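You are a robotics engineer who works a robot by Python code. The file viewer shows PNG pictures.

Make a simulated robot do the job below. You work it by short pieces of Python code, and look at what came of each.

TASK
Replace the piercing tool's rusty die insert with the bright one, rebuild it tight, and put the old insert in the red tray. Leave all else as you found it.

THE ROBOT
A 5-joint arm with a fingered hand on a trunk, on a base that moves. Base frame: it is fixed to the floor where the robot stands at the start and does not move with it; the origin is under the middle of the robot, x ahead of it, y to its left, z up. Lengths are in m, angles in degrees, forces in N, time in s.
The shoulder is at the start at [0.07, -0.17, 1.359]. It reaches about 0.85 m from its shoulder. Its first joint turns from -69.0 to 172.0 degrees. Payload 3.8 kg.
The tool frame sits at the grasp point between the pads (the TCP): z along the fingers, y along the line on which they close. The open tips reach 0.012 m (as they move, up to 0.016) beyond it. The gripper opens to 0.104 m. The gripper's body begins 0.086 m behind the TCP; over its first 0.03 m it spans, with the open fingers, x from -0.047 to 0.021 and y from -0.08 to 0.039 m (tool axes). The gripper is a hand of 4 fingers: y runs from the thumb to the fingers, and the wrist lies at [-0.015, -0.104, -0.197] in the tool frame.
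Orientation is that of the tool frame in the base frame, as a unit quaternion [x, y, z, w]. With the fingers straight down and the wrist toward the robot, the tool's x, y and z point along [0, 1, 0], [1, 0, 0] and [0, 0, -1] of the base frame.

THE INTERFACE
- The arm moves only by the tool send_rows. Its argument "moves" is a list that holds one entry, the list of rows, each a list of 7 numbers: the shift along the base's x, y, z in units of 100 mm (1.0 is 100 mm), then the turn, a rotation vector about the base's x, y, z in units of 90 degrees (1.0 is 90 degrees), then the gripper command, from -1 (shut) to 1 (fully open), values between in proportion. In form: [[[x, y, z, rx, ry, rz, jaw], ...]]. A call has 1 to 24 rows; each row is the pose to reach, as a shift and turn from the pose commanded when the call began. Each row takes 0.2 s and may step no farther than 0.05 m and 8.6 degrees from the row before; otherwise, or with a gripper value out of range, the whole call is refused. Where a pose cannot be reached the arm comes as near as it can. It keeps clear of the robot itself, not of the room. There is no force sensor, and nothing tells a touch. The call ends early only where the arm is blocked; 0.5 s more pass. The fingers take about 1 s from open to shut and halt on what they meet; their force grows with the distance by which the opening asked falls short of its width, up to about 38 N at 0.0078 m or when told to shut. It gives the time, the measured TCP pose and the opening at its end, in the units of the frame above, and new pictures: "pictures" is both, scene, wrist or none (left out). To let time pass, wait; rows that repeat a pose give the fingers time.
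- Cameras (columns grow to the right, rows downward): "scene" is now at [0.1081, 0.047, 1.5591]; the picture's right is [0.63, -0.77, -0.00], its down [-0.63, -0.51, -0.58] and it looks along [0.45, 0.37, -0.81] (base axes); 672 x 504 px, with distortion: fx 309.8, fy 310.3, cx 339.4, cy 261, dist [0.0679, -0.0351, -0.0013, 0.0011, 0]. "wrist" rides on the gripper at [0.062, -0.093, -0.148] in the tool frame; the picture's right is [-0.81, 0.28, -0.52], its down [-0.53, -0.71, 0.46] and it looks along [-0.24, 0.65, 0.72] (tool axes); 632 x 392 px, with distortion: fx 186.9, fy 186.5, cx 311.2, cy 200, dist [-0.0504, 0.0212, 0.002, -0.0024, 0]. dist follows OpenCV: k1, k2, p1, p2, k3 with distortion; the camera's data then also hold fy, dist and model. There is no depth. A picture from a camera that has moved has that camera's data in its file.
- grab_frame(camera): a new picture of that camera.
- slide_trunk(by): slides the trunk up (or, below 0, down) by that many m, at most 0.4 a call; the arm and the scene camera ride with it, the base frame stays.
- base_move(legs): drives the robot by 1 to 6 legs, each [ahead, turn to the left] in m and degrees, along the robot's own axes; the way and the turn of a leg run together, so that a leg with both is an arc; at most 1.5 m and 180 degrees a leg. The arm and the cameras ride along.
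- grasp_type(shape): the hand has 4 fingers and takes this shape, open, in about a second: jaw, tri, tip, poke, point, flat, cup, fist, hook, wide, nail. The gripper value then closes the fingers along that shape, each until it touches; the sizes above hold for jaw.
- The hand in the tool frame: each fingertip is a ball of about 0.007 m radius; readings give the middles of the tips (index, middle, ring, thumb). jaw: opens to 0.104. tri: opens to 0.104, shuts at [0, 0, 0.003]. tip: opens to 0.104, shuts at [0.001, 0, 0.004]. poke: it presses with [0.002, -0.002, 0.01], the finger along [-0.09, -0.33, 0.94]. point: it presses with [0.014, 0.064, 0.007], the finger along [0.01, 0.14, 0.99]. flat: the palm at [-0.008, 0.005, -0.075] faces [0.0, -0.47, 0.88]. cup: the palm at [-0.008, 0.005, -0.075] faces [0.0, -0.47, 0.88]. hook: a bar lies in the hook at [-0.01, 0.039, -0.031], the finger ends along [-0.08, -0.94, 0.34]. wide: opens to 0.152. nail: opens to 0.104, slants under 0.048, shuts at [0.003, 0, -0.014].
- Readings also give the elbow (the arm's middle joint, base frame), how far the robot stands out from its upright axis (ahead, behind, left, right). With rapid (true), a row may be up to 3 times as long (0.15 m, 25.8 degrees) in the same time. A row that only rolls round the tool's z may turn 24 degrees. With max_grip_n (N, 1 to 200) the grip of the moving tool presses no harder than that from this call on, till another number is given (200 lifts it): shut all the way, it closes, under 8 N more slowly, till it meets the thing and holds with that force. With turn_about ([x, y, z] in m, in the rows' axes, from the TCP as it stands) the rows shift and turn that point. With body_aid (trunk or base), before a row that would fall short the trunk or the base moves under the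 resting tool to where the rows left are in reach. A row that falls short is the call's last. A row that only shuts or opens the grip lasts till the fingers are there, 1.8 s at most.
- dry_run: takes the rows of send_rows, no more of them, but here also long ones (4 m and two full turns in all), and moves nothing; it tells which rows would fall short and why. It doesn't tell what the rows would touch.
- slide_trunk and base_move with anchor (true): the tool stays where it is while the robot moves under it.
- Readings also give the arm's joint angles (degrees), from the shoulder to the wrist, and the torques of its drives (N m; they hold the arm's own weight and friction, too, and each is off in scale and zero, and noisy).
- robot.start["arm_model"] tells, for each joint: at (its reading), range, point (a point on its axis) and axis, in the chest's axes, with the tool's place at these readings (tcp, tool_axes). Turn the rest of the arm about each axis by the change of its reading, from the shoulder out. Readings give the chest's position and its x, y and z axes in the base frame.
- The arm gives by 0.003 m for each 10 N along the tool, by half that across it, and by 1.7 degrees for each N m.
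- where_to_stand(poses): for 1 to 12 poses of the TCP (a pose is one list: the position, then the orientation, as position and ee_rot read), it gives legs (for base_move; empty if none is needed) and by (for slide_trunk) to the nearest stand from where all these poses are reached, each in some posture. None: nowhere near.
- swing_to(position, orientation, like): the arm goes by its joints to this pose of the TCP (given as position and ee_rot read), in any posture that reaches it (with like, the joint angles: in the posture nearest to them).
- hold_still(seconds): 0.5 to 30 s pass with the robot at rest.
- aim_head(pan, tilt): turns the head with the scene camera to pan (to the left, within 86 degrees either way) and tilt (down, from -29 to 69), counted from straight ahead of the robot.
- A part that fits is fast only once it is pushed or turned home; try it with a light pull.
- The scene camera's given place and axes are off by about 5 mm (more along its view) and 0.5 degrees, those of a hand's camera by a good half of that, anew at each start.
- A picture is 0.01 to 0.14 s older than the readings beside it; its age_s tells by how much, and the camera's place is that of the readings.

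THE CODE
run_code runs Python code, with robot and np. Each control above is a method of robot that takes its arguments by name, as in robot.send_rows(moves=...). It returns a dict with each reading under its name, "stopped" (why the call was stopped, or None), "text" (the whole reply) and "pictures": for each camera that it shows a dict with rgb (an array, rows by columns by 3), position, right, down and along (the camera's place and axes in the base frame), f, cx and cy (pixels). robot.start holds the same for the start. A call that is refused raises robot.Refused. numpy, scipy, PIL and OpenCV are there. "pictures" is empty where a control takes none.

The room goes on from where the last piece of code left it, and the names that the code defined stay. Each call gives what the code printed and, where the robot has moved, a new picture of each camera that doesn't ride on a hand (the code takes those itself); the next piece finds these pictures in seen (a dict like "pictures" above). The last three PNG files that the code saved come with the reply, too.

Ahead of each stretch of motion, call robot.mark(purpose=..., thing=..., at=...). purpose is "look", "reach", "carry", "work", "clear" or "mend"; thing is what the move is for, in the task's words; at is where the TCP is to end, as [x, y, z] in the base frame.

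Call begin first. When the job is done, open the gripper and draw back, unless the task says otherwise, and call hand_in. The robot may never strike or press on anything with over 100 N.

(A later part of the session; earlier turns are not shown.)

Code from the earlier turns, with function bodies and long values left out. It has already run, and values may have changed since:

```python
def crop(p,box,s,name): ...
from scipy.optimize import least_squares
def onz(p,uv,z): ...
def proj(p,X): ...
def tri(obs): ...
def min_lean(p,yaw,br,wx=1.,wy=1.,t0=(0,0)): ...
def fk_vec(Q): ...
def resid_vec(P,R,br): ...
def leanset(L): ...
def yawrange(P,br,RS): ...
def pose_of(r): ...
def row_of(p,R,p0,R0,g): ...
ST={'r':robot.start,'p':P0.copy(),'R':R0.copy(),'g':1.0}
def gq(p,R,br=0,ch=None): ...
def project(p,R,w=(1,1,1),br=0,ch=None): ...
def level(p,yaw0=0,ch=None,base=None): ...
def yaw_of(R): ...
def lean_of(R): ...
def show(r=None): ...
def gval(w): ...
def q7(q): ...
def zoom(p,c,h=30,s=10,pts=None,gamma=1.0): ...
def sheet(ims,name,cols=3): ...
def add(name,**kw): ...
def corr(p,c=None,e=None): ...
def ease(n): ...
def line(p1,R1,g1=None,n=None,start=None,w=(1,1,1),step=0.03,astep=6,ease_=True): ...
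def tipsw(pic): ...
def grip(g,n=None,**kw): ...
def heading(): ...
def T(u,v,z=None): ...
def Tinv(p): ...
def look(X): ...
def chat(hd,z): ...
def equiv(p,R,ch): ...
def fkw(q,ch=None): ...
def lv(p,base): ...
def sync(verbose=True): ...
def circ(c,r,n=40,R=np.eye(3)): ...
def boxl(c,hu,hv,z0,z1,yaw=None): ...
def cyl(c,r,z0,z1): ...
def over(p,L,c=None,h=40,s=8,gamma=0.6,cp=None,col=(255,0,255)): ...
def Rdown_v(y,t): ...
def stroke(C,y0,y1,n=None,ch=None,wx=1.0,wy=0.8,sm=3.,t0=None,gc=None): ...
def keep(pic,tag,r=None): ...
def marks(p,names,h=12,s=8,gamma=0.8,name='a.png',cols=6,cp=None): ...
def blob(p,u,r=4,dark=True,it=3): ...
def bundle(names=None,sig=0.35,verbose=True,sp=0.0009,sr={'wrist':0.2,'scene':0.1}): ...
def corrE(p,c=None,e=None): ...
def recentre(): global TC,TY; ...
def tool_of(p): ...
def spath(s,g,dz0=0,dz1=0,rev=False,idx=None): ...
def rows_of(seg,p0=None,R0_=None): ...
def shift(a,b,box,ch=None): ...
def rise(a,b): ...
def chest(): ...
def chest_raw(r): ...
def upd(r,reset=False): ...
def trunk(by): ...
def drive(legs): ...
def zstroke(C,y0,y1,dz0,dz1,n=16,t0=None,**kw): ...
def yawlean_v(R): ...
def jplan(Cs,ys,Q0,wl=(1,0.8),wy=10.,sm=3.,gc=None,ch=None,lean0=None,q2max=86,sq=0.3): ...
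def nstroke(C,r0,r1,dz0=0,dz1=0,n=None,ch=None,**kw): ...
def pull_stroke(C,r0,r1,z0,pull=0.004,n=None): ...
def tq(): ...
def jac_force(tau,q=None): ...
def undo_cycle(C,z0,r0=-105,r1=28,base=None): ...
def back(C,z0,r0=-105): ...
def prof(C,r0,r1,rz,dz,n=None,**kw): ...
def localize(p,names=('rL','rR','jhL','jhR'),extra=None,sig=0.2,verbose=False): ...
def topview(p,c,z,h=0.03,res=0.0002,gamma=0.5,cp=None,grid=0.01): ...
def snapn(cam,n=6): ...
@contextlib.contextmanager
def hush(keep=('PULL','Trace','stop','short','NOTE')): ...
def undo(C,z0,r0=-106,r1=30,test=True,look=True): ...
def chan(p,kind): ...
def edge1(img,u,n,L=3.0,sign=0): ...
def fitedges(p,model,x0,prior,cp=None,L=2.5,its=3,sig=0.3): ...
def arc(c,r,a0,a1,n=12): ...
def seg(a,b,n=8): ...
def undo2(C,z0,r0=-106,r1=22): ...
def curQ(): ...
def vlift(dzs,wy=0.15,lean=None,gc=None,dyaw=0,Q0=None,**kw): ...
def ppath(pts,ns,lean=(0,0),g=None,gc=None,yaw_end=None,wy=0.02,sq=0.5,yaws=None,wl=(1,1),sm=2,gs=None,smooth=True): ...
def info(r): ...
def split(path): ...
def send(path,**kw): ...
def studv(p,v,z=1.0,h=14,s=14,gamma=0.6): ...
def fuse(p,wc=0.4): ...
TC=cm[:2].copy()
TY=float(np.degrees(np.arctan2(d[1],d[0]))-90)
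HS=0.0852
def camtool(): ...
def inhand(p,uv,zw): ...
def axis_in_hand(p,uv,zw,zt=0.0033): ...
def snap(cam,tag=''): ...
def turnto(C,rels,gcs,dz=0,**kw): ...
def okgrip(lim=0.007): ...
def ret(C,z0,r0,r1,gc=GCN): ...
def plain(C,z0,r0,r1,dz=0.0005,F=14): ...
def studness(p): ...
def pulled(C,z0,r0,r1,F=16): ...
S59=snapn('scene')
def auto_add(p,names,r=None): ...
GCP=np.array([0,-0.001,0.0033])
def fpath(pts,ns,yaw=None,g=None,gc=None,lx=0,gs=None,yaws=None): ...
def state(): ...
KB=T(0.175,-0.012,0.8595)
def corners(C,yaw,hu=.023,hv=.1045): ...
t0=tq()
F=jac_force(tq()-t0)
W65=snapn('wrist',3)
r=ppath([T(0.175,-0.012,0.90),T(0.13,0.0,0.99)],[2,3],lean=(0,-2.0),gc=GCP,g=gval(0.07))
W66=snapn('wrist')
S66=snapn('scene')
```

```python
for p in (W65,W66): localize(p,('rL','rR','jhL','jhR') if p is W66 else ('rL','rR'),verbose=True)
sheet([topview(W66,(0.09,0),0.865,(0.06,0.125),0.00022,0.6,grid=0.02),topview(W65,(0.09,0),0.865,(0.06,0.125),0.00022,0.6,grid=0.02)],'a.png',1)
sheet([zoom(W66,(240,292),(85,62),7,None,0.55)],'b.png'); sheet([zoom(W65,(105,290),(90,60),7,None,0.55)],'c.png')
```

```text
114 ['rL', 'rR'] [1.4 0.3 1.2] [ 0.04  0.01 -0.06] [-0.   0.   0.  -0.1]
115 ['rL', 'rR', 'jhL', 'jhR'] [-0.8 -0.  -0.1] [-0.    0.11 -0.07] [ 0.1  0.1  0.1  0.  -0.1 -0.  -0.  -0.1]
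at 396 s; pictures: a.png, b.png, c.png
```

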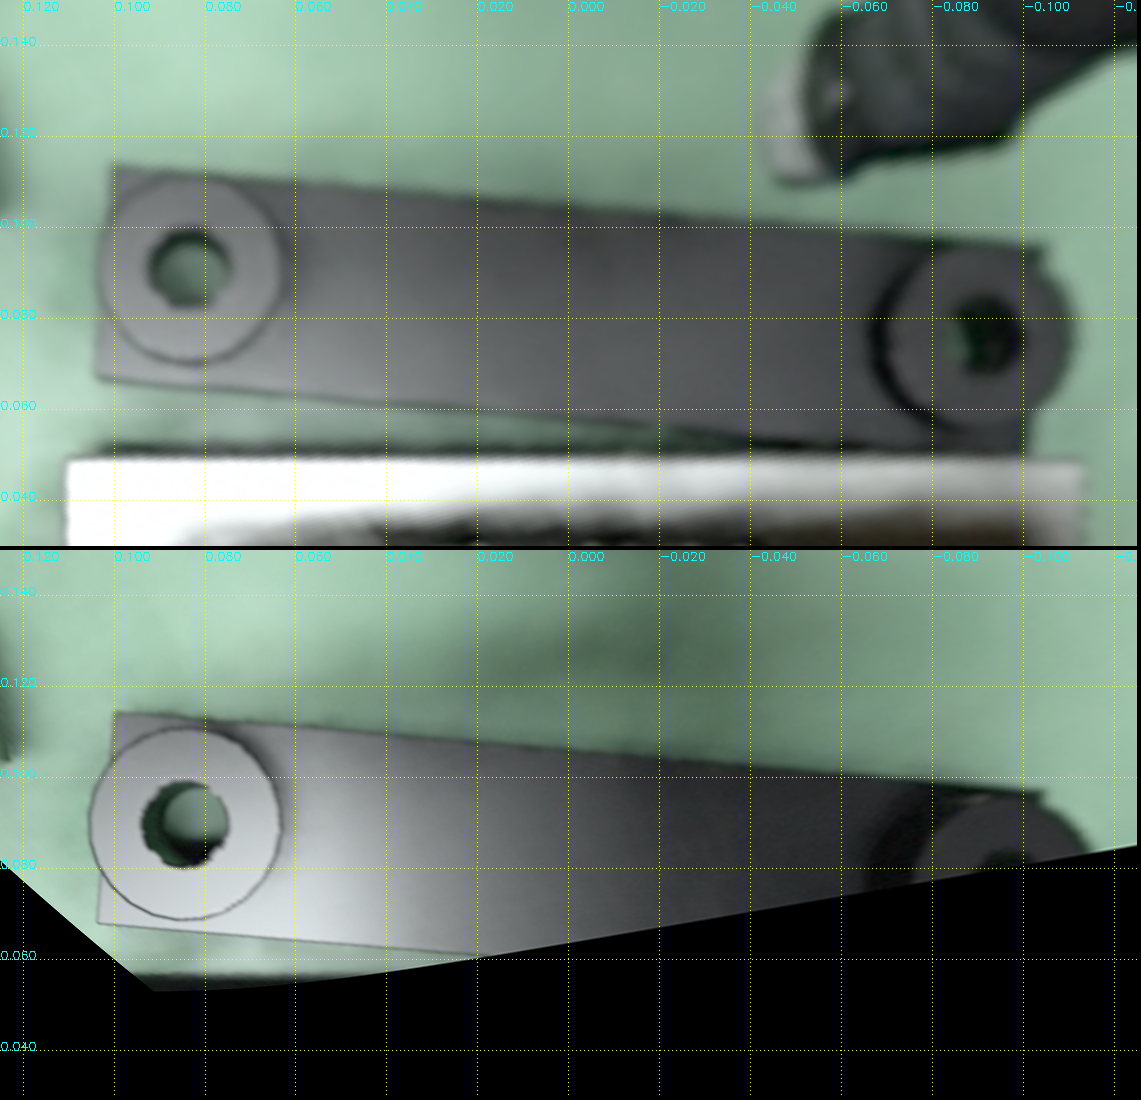

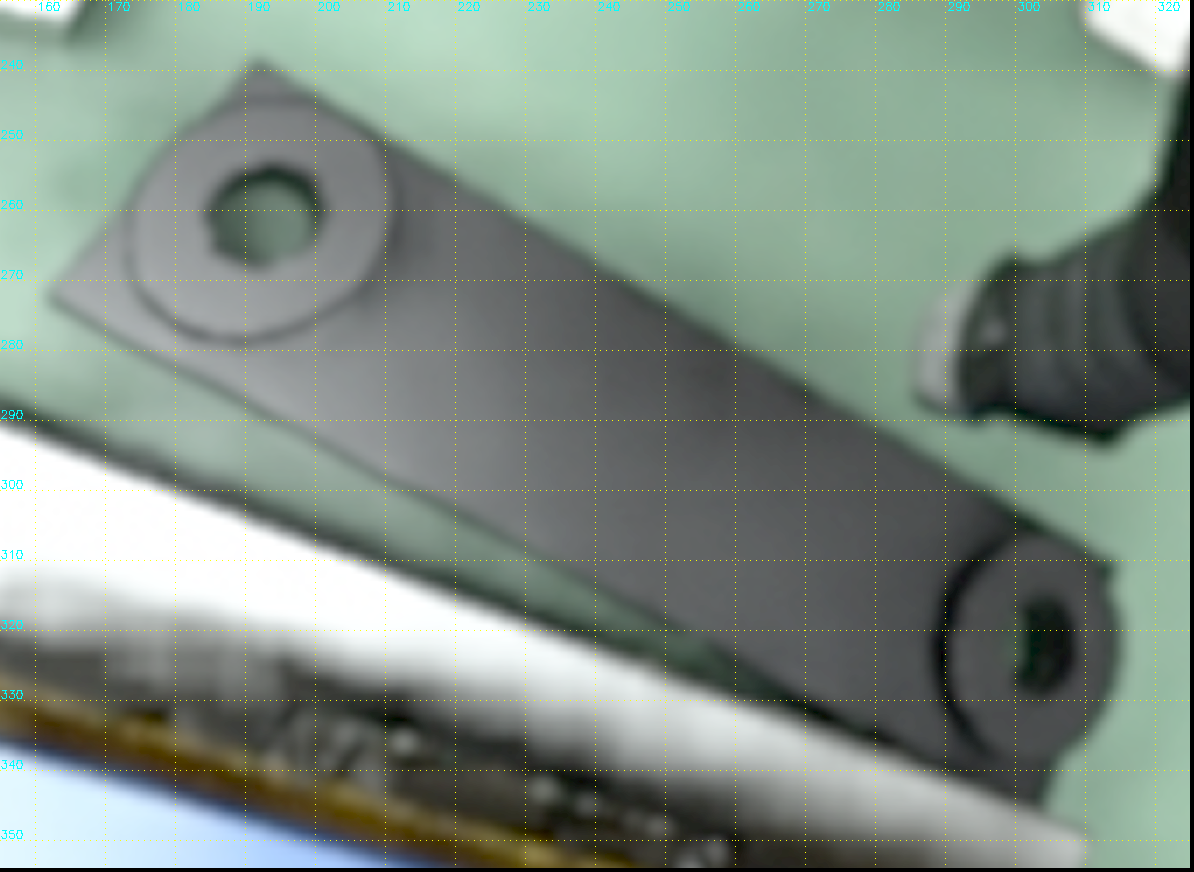

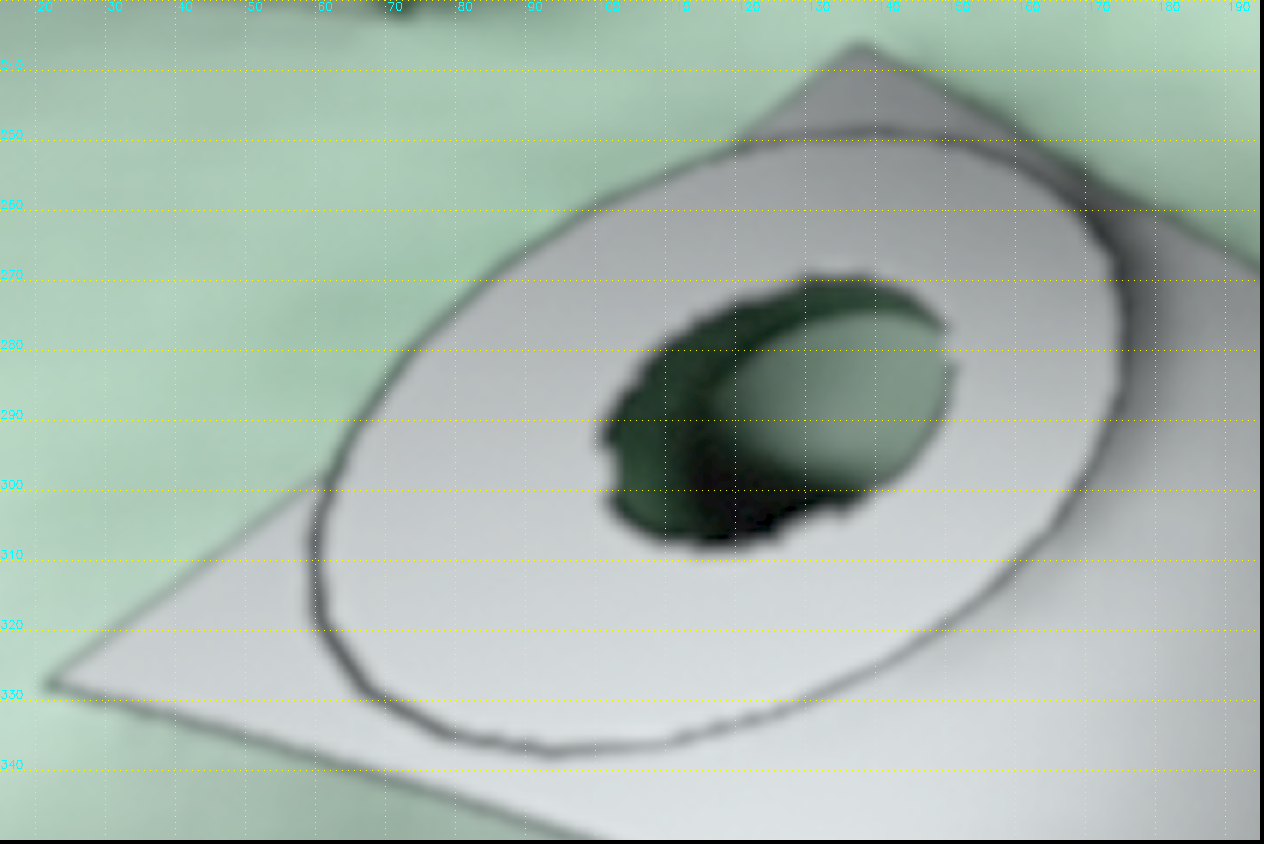

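```python
def hand_spheres(g,shape='tri'):
    w=(g+1)/2*0.104; yt=w/2+0.007; S=[]
    def cap(a,b,r0,r1,n=5,tag=''): S.extend([(*(np.array(a)+(np.array(b)-a)*s),r0+(r1-r0)*s,tag) for s in np.linspace(0,1,n)])
    cap((0,-yt,.003),(0,-yt*0.6-0.022,-.04),.007,.012,tag='thumb'); cap((0,-yt*0.6-0.022,-.04),(0,-.05,-.086),.012,.02,tag='thumb')
    for x in ((.009,-.009) if shape=='tri' else (.003,)):
        cap((x,yt,.004),(x,yt*0.55+.033,-.035),.007,.009,tag='finger'); cap((x,yt*0.55+.033,-.035),(x,.03,-.086),.009,.011,tag='finger')
    for x in ((-.027,) if shape=='tri' else (-.027,-.009)): cap((x,-.007,-.056),(x,.035,-.04),.008,.009,tag='curled')
    for x in np.linspace(-.042,.016,4):
        for y in np.linspace(-.075,.034,7):
            for z in (-.091,-.111): S.append((x,y,z,.005,'body'))
    cap((-.015,-.071,-.153),(-.015,-.104,-.197),.037,.045,3,'wrist'); S.append((.062,-.095,-.15,.018,'camera'))
    return np.array([s[:4] for s in S],float),[s[4] for s in S]
def obox(u,v,hu,hv,z0,z1,yaw=0): return ('b',u,v,hu,hv,z0,z1,yaw)
def ocyl(u,v,r,z0,z1): return ('c',u,v,r,z0,z1)
OB=dict(table=obox(.18,0,.33,.7,.8,.8535),base=obox(0,0,.049,.11,.85,.8715),pilL=ocyl(0,HS,.008,.87,.986),pilR=ocyl(0,-HS,.008,.87,.986),studL=ocyl(0,HS,.004,.98,1.003),studR=ocyl(0,-HS,.004,.98,1.003),
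  blue=obox(0,0,.0235,.1045,.946,.959),yellow=obox(0,0,.0235,.1045,.89,.908),heads=obox(0,0,.007,.023,.958,.972),sprL=ocyl(0,HS,.015,.9,.947),sprR=ocyl(0,-HS,.015,.9,.947),
  rack=obox(.1997,.165,.014,.036,.85,.892),strip=obox(.2,.31,.031,.19,.85,.8585),new=obox(.114,.159,.018,.027,.85,.874,16),tray=obox(-.05,-.29,.068,.082,.85,.885),
  nut1=ocyl(-.042,.218,.014,.85,.866),nut2=ocyl(.02,.26,.014,.85,.866),card=('card',))
def odist(P,o):
    if o[0]=='card':
        d=((0.222+(P[:,2]-.854)*0.36)-P[:,0])*0.94; return np.where(P[:,1]>-0.064,np.hypot(np.maximum(d,0),P[:,1]+0.064),d)
    d=P[:,:2]-o[1:3]
    if o[0]=='b':
        a=np.radians(o[7]); d=np.abs(d@np.array([[np.cos(a),-np.sin(a)],[np.sin(a),np.cos(a)]]))-o[3:5]; z0,z1=o[5:7]
    else: d=(np.linalg.norm(d,axis=1)-o[3])[:,None]; z0,z1=o[4:6]
    d=np.c_[d,np.abs(P[:,2]-(z0+z1)/2)-(z1-z0)/2]
    return np.linalg.norm(np.maximum(d,0),axis=1)+np.minimum(d.max(1),0)
def Tinvv(P):
    a=np.radians(TY); return np.c_[(P[:,:2]-TC)@np.array([[np.cos(a),-np.sin(a)],[np.sin(a),np.cos(a)]]),P[:,2]]
def clear(path,shape='tri',held=None,skip=(),lim=0.012,gfix=None):
    best={}; prev=(ST['p'],ST['R'],ST['g'])
    for k,(p,R,g) in enumerate(path):
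        for s in (0.5,1):
            pp=prev[0]+(p-prev[0])*s; S,tags=hand_spheres(g if gfix is None else gfix,shape); tags=list(tags)
            if held is not None: S=np.r_[S,held]; tags+=['HELD']*len(held)
            P=Tinvv(pp+S[:,:3]@R.T)
            for n,o in OB.items():
                if n in skip: continue
                d=odist(P,o)-S[:,3]
                for t in set(tags):
                    m=d[[i for i,x in enumerate(tags) if x==t]].min()
                    if m<best.get((n,t),(lim,))[0]: best[(n,t)]=(m,k)
        prev=(p,R,g)
    print('clearances mm:',{'%s/%s'%k:(round(v[0]*1000,1),v[1]) for k,v in sorted(best.items(),key=lambda kv:kv[1][0])})
TH=np.array([-0.001,-0.059,0.0022])
pth=fpath([T(0.075,0.07,0.93),T(0.0605,0.085,0.895),T(0.0605,0.085,0.872)],[3,2,2],yaw=TY,g=1,gc=TH,gs=[.6,.9,1,1,1,1,1]); clear(pth)
```

```text
yaw [-1.1 -0.5  0.   0.   0.   0.   0. ] lean [0.6 3.  5.3 6.2 7.  7.  7. ] q [ 17.  -2.  78. -58.   8.]
clearances mm: {'base/thumb': (np.float64(4.5), 6), 'table/finger': (np.float64(8.7), 6), 'table/thumb': (np.float64(10.8), 6)}
at 396 s; pictures: none, as the robot has not moved
```

```python
robot.mark(purpose='mend',thing='black top plate',at=(T(0.165,0.076,0.875)).tolist())
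send(pth); t0=tq(); state()
W67=snapn('wrist'); 
sheet([zoom(W67,(270,260),(110,80),5,None,0.55)],'a.png')
```

```text
t 397.9 p [0.5543 0.4544 0.8742] yaw 15.58 lean [0.45 6.85] err [-1.5  0.1 -0.1] open 0.0996 q [ 17.2  -1.9  77.9 -58.1   8.4] tq [10.13 -0.48  6.4   0.8   0.1 ] chest [-0.0411, 0.3556, 1.3876] hd 21.69 stopped None
NOTE at [0.117  0.0866 0.8709] yaw 0.1 tips [ 8.4 59.3  3.4] [-9.7 59.4  4.2] [ -0.1 -59.7   1.8] give [-1.5  0.5 -0.1] tq [10.13 -0.48  6.4   0.8   0.1 ]
at 398 s; pictures: scene, a.png
```

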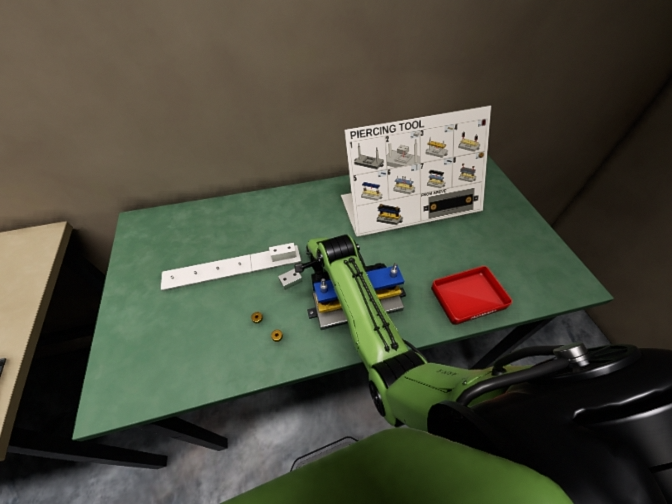

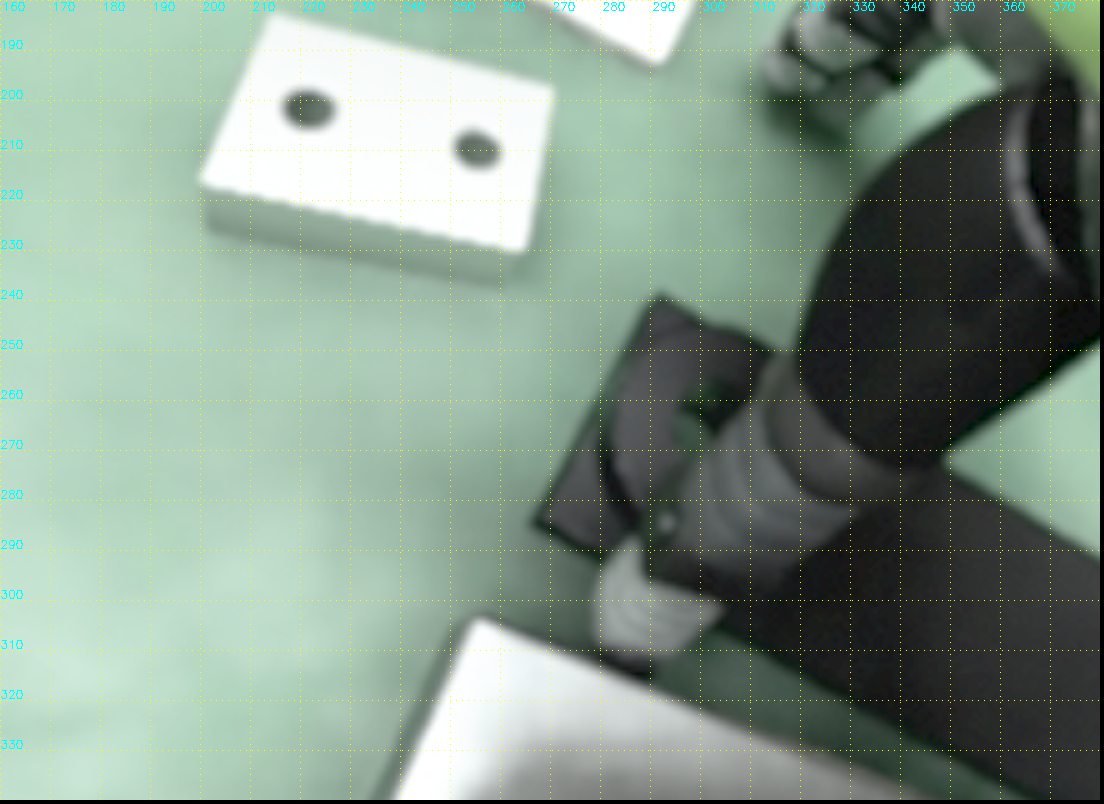

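```python
pth=fpath([T(0.075,0.083,0.8715),T(0.109,0.075,0.8715)],[2,4],yaw=TY,gc=TH); clear(pth); send(pth); state()
W68=snapn('wrist',3)
pth=fpath([T(0.103,0.074,0.885),T(0.09,0.04,0.92),T(0.08,0.005,0.92)],[1,2,2],gc=TH,yaws=[TY,TY-4,TY-8]); clear(pth); send(pth)
W69=snapn('wrist'); localize(W69,verbose=True)
sheet([topview(W69,(0.11,0),0.864,(0.08,0.125),0.00022,0.6,grid=0.02)],'a.png',1); crop(W69,(0,0,632,392),2,'b.png')
```

```text
yaw [0. 0. 0. 0. 0. 0.] lean [6.8 6.6 6.2 5.9 5.6 5.3] q [ 26.  -1.  64. -53.   8.]
clearances mm: {'base/thumb': (np.float64(8.1), 0), 'table/finger': (np.float64(8.3), 1), 'table/thumb': (np.float64(10.3), 5)}
t 399.6 p [0.6048 0.4576 0.8744] yaw 15.49 lean [0.66 5.41] err [-0.4 -0.1  0.6] open 0.0978 q [ 26.9  -0.6  63.7 -54.1   8.2] tq [13.21  2.65  6.62  1.09  0.05] chest [-0.0416, 0.3546, 1.3852] hd 21.69 stopped None
NOTE at [0.1665 0.0761 0.8711] yaw -0.0 tips [ 8.4 59.3  3.4] [-9.7 59.4  4.2] [  0.4 -60.2  -0.6] give [-0.4  0.   0.6] tq [13.21  2.65  6.62  1.09  0.05]
yaw [ 0. -2. -4. -6. -8.] lean [5.3 4.8 4.2 3.5 2.7] q [ 20.   7.  84. -67.  15.]
clearances mm: {}
t 401.4 p [0.5957 0.3754 0.9207] yaw 7.64 lean [0.4  2.55] err [-2.   0.8 -1.5] open 0.1014 q [ 19.6   6.6  84.2 -67.6  14.6] tq [12.04  3.48  6.59  0.7   0.08] chest [-0.0396, 0.3549, 1.3867] hd 21.69 stopped None
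119 ['rL', 'rR', 'jhL', 'jhR'] [-0.3  0.1 -0. ] [ 0.   -0.    0.02] [-0. -0.  0. -0.  0. -0. -0.  0.]
at 401 s; pictures: scene, a.png, b.png
```

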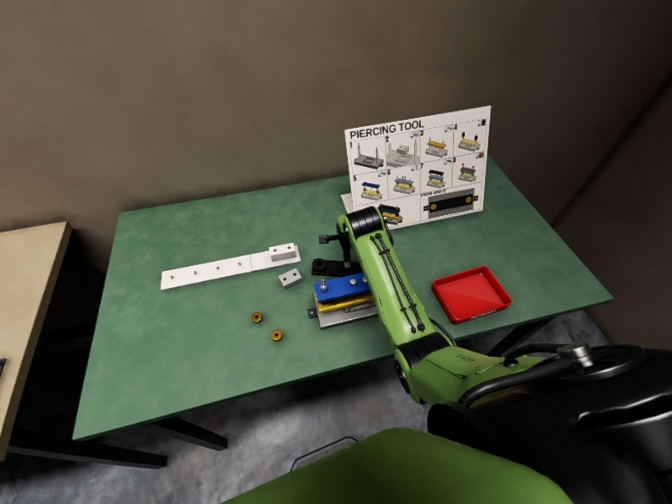

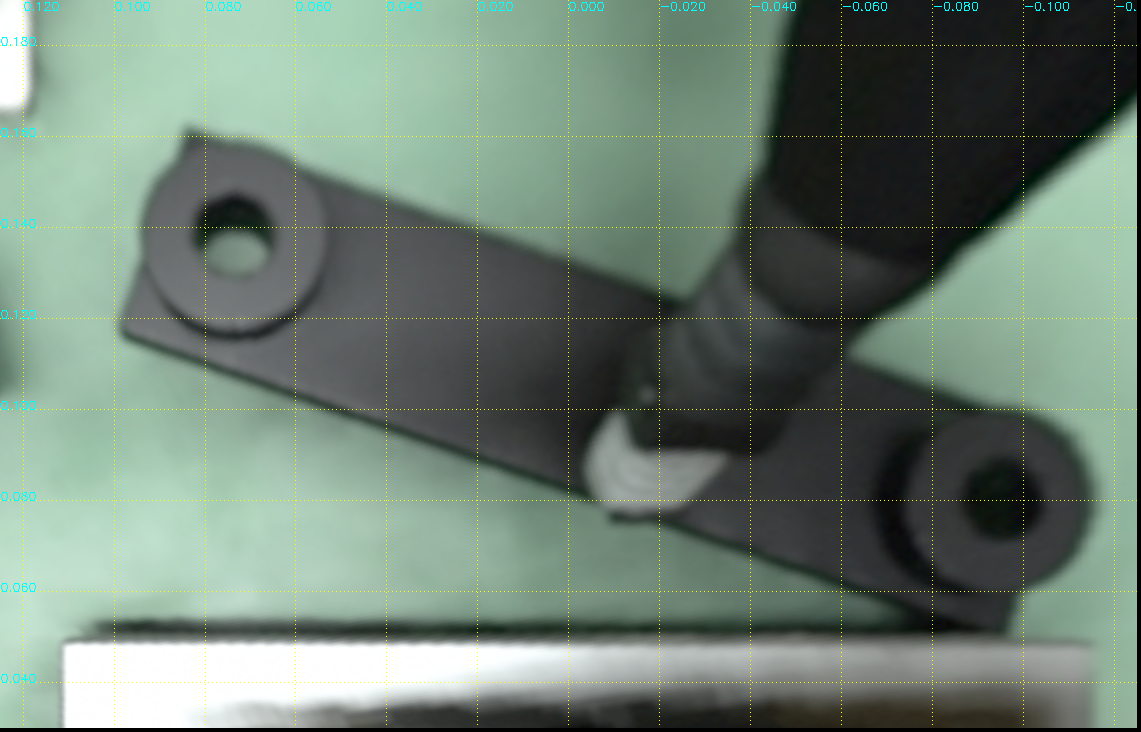

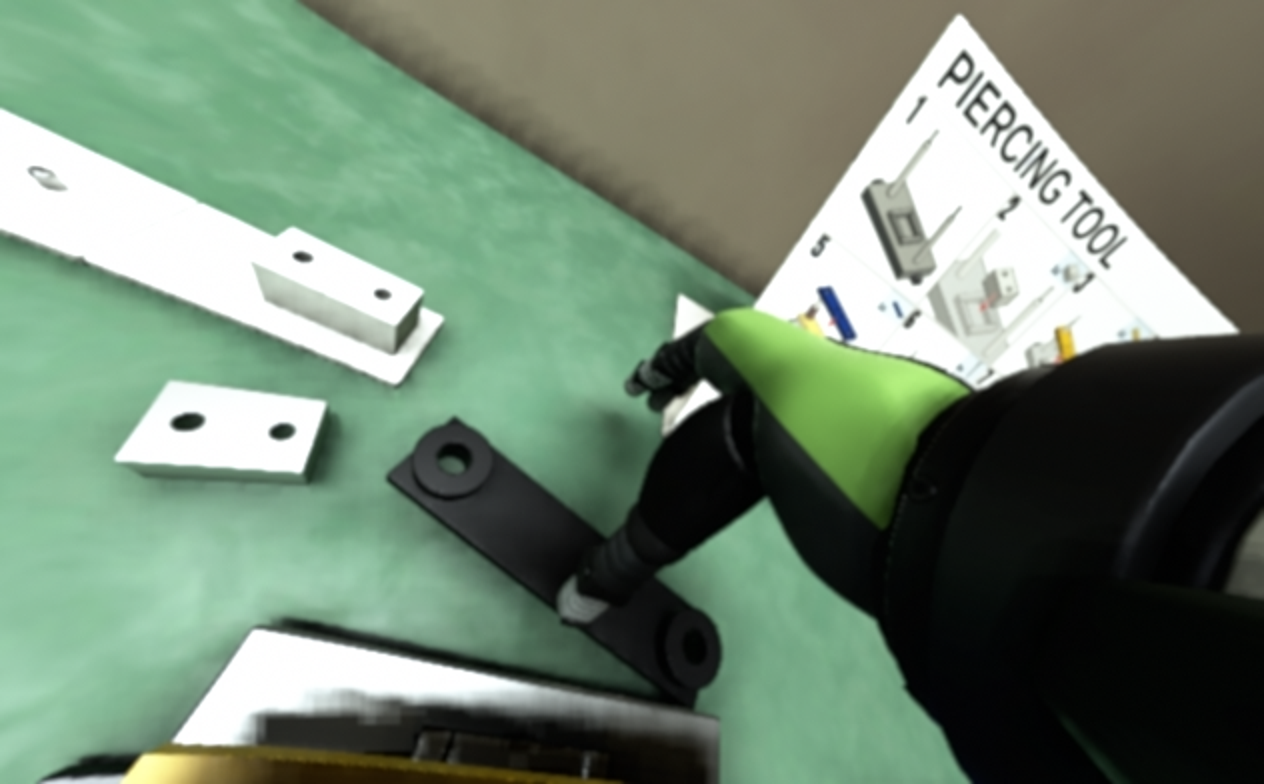

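```python
for n,a,b in (('farL',(137.8,235.3),(191.8,238.2)),('nearL',(20.6,327.6),(161,272.3))):
    x,e=tri([(corrE(W65),a),(corrE(W66),b)]); print(n,Tinv(x),e)
def mb(x): return [(arc(T(x[0],x[1],x[2]),x[3],0,360,40),'gray',0)]
def m2(x): return [(arc(T(x[0],x[1],x[2]),x[3],0,360,40),'gray',0)]
pts65=[(59.8,312),(66,327),(95,337.3),(130,329.5),(165,305),(176,280),(168,259),(140,248.4),(110,254),(82,271)]
pts66=[(173,265),(177,275),(189,279.2),(203,274),(210.8,260),(207,249),(195,244),(180,249.5)]
def f(x): return np.r_[[np.linalg.norm(Tinv(onz(corrE(W65),u,x[2]))[:2]-x[:2])-x[3] for u in pts65],[np.linalg.norm(Tinv(onz(corrE(W66),u,x[2]))[:2]-x[:2])-x[3] for u in pts66]]*1000
s=least_squares(f,[0.09,0.083,0.876,0.02],x_scale=1e-3); print('boss',s.x,s.fun.round(1))
sheet([zoom(W69,(240,245),(55,40),10,None,0.45),zoom(W69,(335,330),(35,35),10,None,0.45)],'a.png',2)
sheet([zoom(W69,(270,370),(110,22),6,None,0.45),zoom(W66,(230,350),(110,40),6,None,0.45)],'b.png',1)
```

```text
farL [0.1154 0.101  0.8607] [array([-0.1,  0.3]), array([ 0. , -0.2])]
nearL [0.0673 0.1052 0.8604] [array([0. , 0.2]), array([-0. , -0.1])]
boss [0.0898 0.0835 0.8706 0.0203] [-0.1 -0.   0.  -0.3 -0.1  0.2  0.   0.2  0.4  0.3 -0.8  0.3  0.7  0.2 -0.5 -0.2  0.1 -0.3]
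at 401 s; pictures: b.png
```

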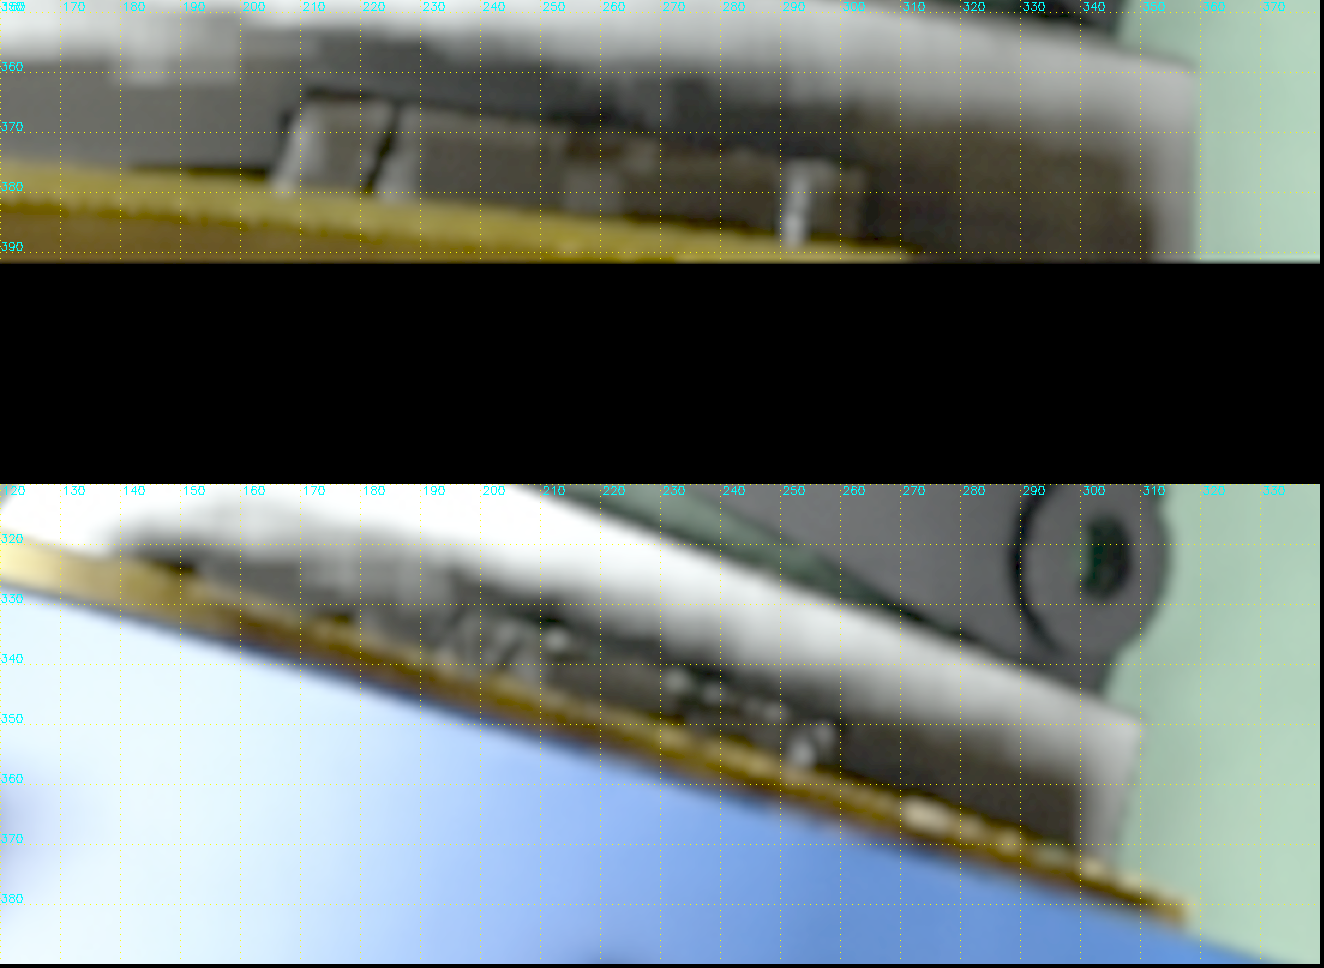

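```python
def platemodel(u,v,yaw,z0,z1,zb=None,hu=.0233,hv=.1045,rb=.02):
    c=T(u,v); L=boxl(c,hu,hv,z0,z1,TY+yaw); a=np.radians(TY+yaw); d=np.array([-np.sin(a),np.cos(a)])*HS
    for s in (1,-1):
        if zb is not None: L+=[circ([*(c+s*d),zb],rb),circ([*(c+s*d),zb],.0085)]
        else: L+=[circ([*(c+s*d),z1],.0085)]
    return L
def fitpts(obs,model,x0,sc):
    def f(x): return np.concatenate([proj(corrE(p),model(x,k))[0]-u for p,k,u in obs])
    s=least_squares(f,x0,x_scale=sc); return s.x,s.fun
sheet([zoom(W69,(222,235),(35,32),12,None,0.45)],'a.png',1)
sheet([zoom(W69,(335,330),(35,35),12,None,0.45)],'b.png',1)
sheet([zoom(W67,(290,265),(35,35),12,None,0.45)],'c.png',1)
```

```text
at 401 s; pictures: a.png, b.png, c.png
```

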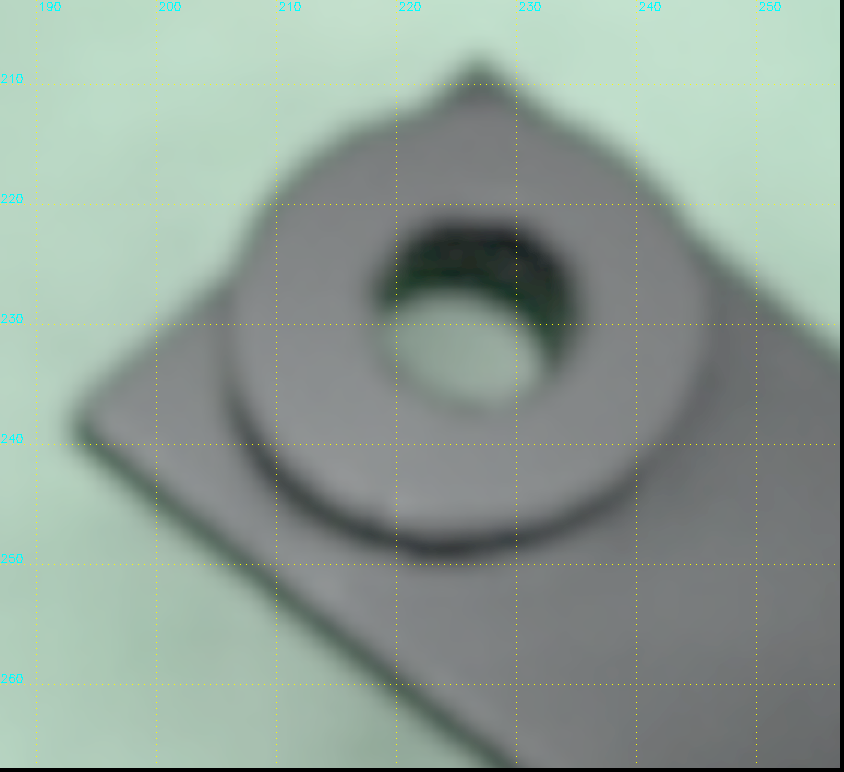

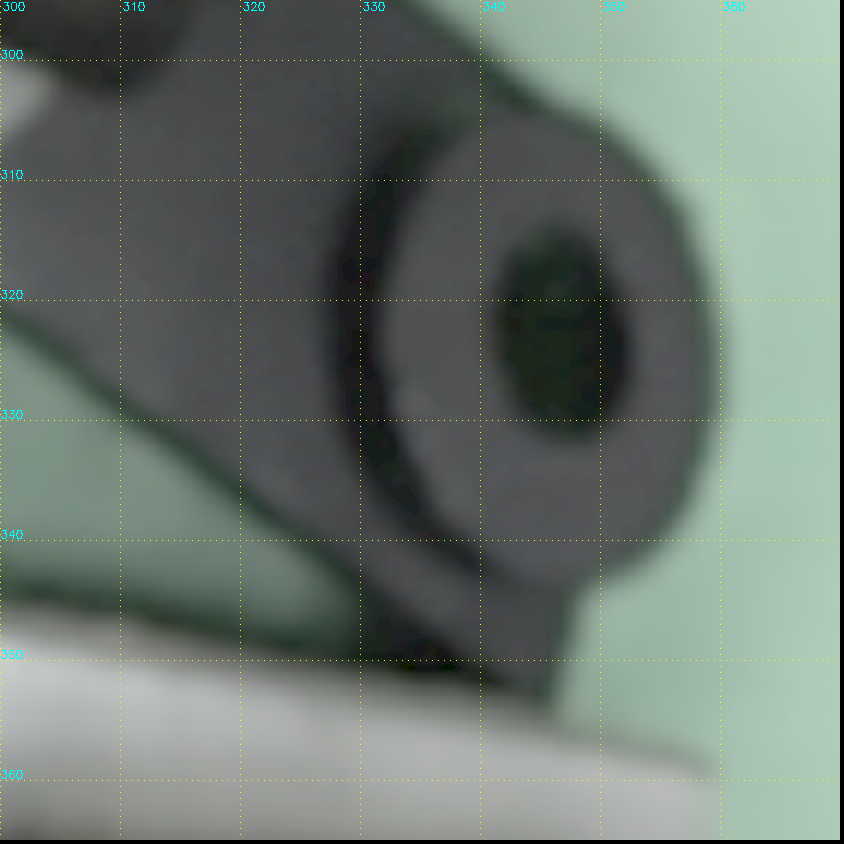

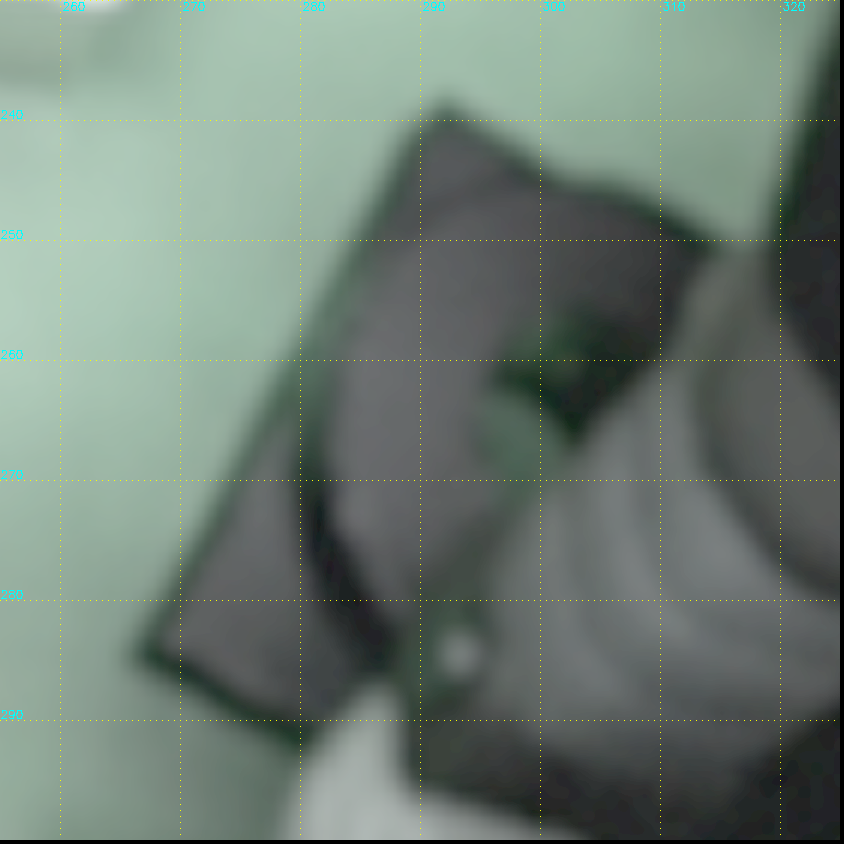

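```python
localize(W67,('jhL','jhR'),verbose=True)
for n,a,b,c in (('farL',(137.8,235.3),(191.8,238.2),(292,238)),('nearL',(20.6,327.6),(161,272.3),(268,283))):
    x,e=tri([(corrE(W65),a),(corrE(W66),b),(corrE(W67),c)]); print(n,Tinv(x),e)
pts67=[(282,268),(284,277),(285,255),(292,247),(304,245),(314,250)]
def f(x): return np.concatenate([[np.linalg.norm(Tinv(onz(corrE(W),u,x[2]))[:2]-x[:2])-x[3] for u in P] for W,P in ((W65,pts65),(W66,pts66),(W67,pts67))])*1000
s=least_squares(f,[0.09,0.083,0.876,0.02],x_scale=1e-3); print('boss',s.x,s.fun.round(1))
# hole in W69: top rim and the far part of the bottom rim
top=[(218,229),(221,223),(226,221),(232,223),(235,228),(233,234),(227,237.2),(221,235)]; bot=[(220,228.6),(225,227),(229,228.3),(231.6,231.5)]
zb=s.x[2]
def f(x): return np.r_[[np.linalg.norm(Tinv(onz(corrE(W69),u,zb))[:2]-x[:2])-x[2] for u in top],[np.linalg.norm(Tinv(onz(corrE(W69),u,x[3]))[:2]-x[:2])-x[2] for u in bot]]*1000
s2=least_squares(f,[0.135,0.074,0.0085,0.854],x_scale=1e-3); print('hole',s2.x,s2.fun.round(1))
for z in (0.862,0.864,0.866): print(z,Tinv(onz(corrE(W69),(227,207.5),z)),Tinv(onz(corrE(W69),(193,237.5),z)),Tinv(onz(corrE(W69),(346,353),z)),Tinv(onz(corrE(W69),(346.8,322.7),z+0.01)))
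```

```text
117 ['jhL', 'jhR'] [0.3 0.2 0.2] [ 0.    0.   -0.01] [-0.  0.  0. -0.]
farL [0.115  0.1006 0.8627] [array([-0.4,  0.3]), array([ 0.2, -0.1]), array([-0.1, -0. ])]
nearL [0.0674 0.1048 0.8622] [array([-0.9,  0.4]), array([ 0.3, -0.3]), array([-0.2,  0.2])]
boss [0.0895 0.0831 0.8732 0.02  ] [-0.3 -0.3 -0.2 -0.5 -0.1  0.3  0.2  0.3  0.4  0.2 -0.3  0.8  0.9  0.2 -0.7 -0.4  0.2  0.  -0.3 -0.  -0.6  0.1  0.1 -0.1]
hole [0.1345 0.0735 0.0086 0.8557] [-0.3  0.   0.4 -0.  -0.2 -0.1  0.5 -0.1 -0.2  0.3  0.1 -0.3]
0.862 [0.1635 0.0842 0.862 ] [0.1181 0.0992 0.862 ] [ 0.0514 -0.0978  0.862 ] [ 0.0793 -0.0891  0.872 ]
0.864 [0.1624 0.084  0.864 ] [0.1176 0.0989 0.864 ] [ 0.0515 -0.0963  0.864 ] [ 0.079  -0.0875  0.874 ]
0.866 [0.1614 0.0839 0.866 ] [0.117  0.0986 0.866 ] [ 0.0515 -0.0947  0.866 ] [ 0.0788 -0.086   0.876 ]
at 401 s; pictures: none, as the robot has not moved
```

```python
OB['blue']=obox(0,0,.0235,.1045,.95,.963); OB['heads']=obox(0,0,.007,.023,.958,.975)
def thumbgc(w): return np.array([-0.001,-(w/2+0.0075),0.0022])
def tpath(items,lx=0):
    out=[];Q=gq(ST['p'],ST['R'])[1]
    for P,yaw,w in items:
        r=jplan(np.array([P]),np.array([TY+yaw]),Q[None],wl=(10,0.02),lean0=np.array([[lx,0]]),gc=thumbgc(w)); Q=r['Q'][0]; assert r['e']<3e-4; out.append((r['P'][0],r['R'][0],gval(w)))
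    print('lean',r['t'].round(1),Q.round()); return out
W_=0.104
pth=tpath([(T(0.068,-0.02,0.905),-7,W_),(T(0.0605,-0.033,0.885),-7,W_),(T(0.0605,-0.033,0.872),-7,W_),(T(0.0605,-0.033,0.8625),-7,W_)]+[(T(u,-0.033-(u-0.06)*0.1,0.8625),-6,W_) for u in (0.068,0.078,0.088,0.098)],lx=-1)
clear(pth)
```

```text
lean [[-1.  -1.8]] [ 22.   9.  68. -53.  11.]
clearances mm: {'table/thumb': (np.float64(1.2), 7), 'table/finger': (np.float64(2.0), 7), 'base/thumb': (np.float64(4.1), 3), 'card/finger': (np.float64(4.8), 7), 'blue/body': (np.float64(10.2), 3)}
at 401 s; pictures: none, as the robot has not moved
```

```python
robot.mark(purpose='mend',thing='black top plate',at=(T(0.18,-0.04,0.865)).tolist())
pth=tpath([(T(0.068,-0.02,0.905),-7,W_),(T(0.0605,-0.033,0.885),-7,W_),(T(0.0605,-0.033,0.872),-7,W_),(T(0.0605,-0.033,0.8625),-7,W_)]+[(T(u,-0.033-(u-0.06)*0.1,0.8622),-5,w) for u,w in ((0.068,0.102),(0.078,0.097),(0.088,0.091),(0.098,0.085))],lx=-1)
clear(pth); send(pth); state()
W70=snapn('wrist',3); localize(W70,verbose=True)
sheet([topview(W70,(0.13,0),0.863,(0.09,0.125),0.00022,0.6,grid=0.02)],'a.png',1)
```

```text
lean [[-1.  -2.3]] [ 20.   9.  71. -54.  10.]
clearances mm: {'table/thumb': (np.float64(0.9), 7), 'table/finger': (np.float64(1.2), 7), 'base/thumb': (np.float64(4.1), 3), 'blue/body': (np.float64(10.2), 3)}
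t 403.5 p [0.6175 0.3422 0.8648] yaw 10.72 lean [-0.33 -2.55] err [ 0.7  1.5 -0.4] open 0.0853 q [ 20.9   9.   70.3 -54.7   9.7] tq [12.1   4.1   6.54  0.8   0.12] chest [-0.0391, 0.355, 1.3867] hd 21.69 stopped None
NOTE at [ 0.148  -0.0389  0.8615] yaw -4.8 tips [ 8.5 44.3  6.4] [-9.4 45.3  5.3] [ -0.6 -38.    6.8] give [ 1.1  1.3 -0.4] tq [12.1   4.1   6.54  0.8   0.12]
120 ['rL', 'rR', 'jhR'] [ 1.8  1.9 -0.6] [-0.05  0.1   0.03] [-0.8  0.   0.2  0.5  0.1 -0.4]
at 403 s; pictures: scene, a.png
```

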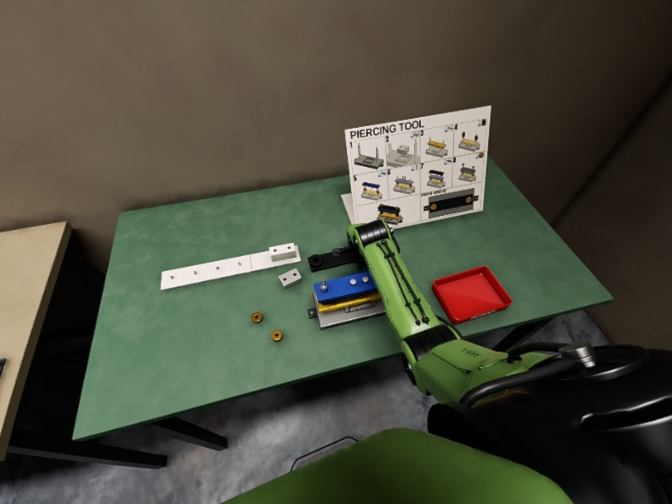

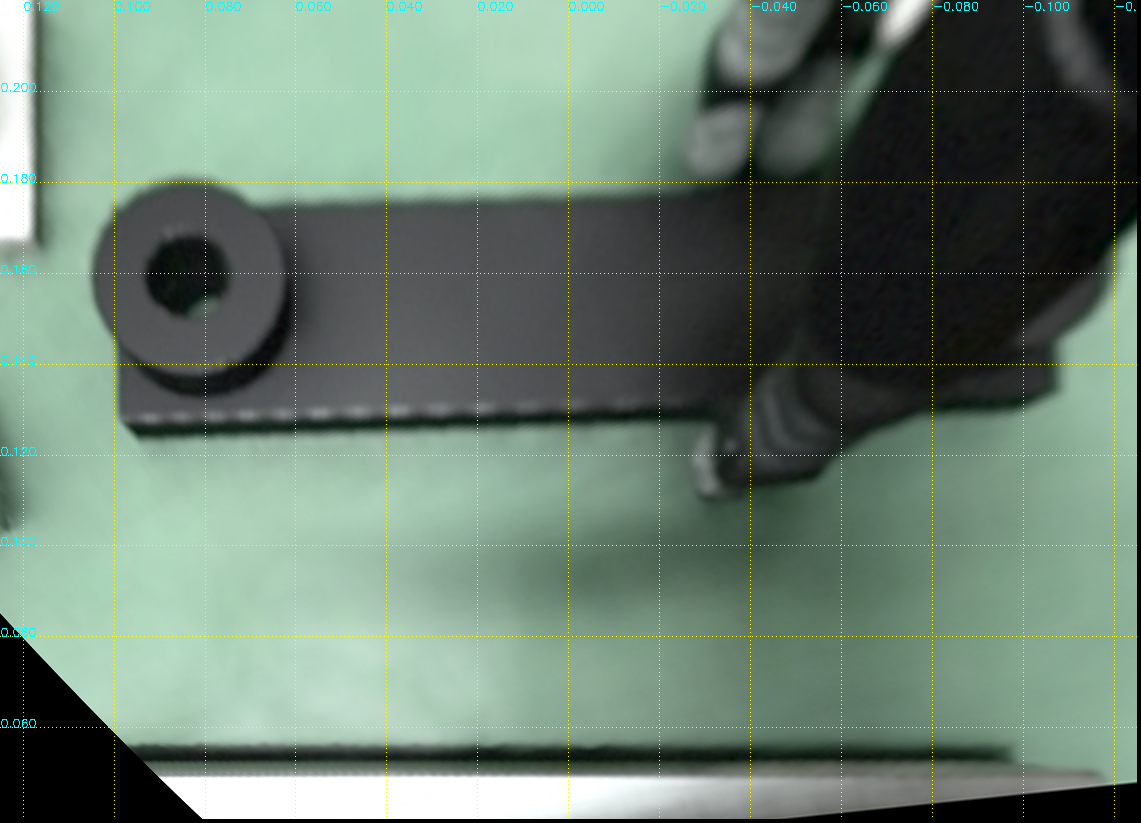

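```python
robot.mark(purpose='mend',thing='black top plate',at=(T(0.152,0.08,0.863)).tolist())
pth=fpath([T(0.148,-0.038,0.885),T(0.15,0.0,0.905),T(0.151,0.08,0.905)],[2,2,3],yaw=TY+1.5,g=gval(0.085)); clear(pth); send(pth)
r=upd(robot.grasp_type(shape='tip')); ST['g']=1.0; print(r['fingertips'],r['opening'])
W71=snapn('wrist'); localize(W71,verbose=True)
sheet([topview(W71,(0.15,0.03),0.863,(0.06,0.11),0.0002,0.6,grid=0.02)],'a.png',1); crop(W71,(150,120,450,340),4,'b.png')
```

```text
yaw [-1.8  1.5  1.5  1.5  1.5  1.5  1.5] lean [-4.7 -6.9 -5.1 -3.3 -0.5  2.2  5. ] q [ 23.  -1.  76. -62.   6.]
clearances mm: {'table/finger': (np.float64(6.2), 0), 'table/thumb': (np.float64(7.1), 0)}
t 405.3 p [0.5881 0.4573 0.9114] yaw 16.94 lean [0.34 4.88] err [-0.7  0.1  3.1] open 0.087 q [ 23.3  -1.2  76.6 -62.9   6.4] tq [11.38  0.54  6.69  0.86  0.14] chest [-0.0402, 0.3561, 1.3874] hd 21.69 stopped None
t 406.2 p [0.5878 0.4571 0.9111] yaw 16.94 lean [0.31 5.04] err [-1.  -0.1  2.8] open 0.0914 q [ 23.3  -1.2  76.6 -62.9   6.4] tq [11.92  0.6   6.04  0.72  0.08] chest [-0.0401, 0.3556, 1.3874] hd 21.69 stopped None
[[0.0008, 0.0583, 0.0014], [-0.009, -0.0046, -0.0461], [-0.024, -0.0077, -0.0551], [0.0, -0.0602, 0.001]] 0.0914
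121 ['rL', 'rR', 'jhL', 'jhR'] [-0.4  0.5  0.8] [ 0.04  0.01 -0.02] [ 0.   0.   0.1 -0.1 -0.1  0.1 -0.  -0. ]
at 407 s; pictures: scene, a.png, b.png
```

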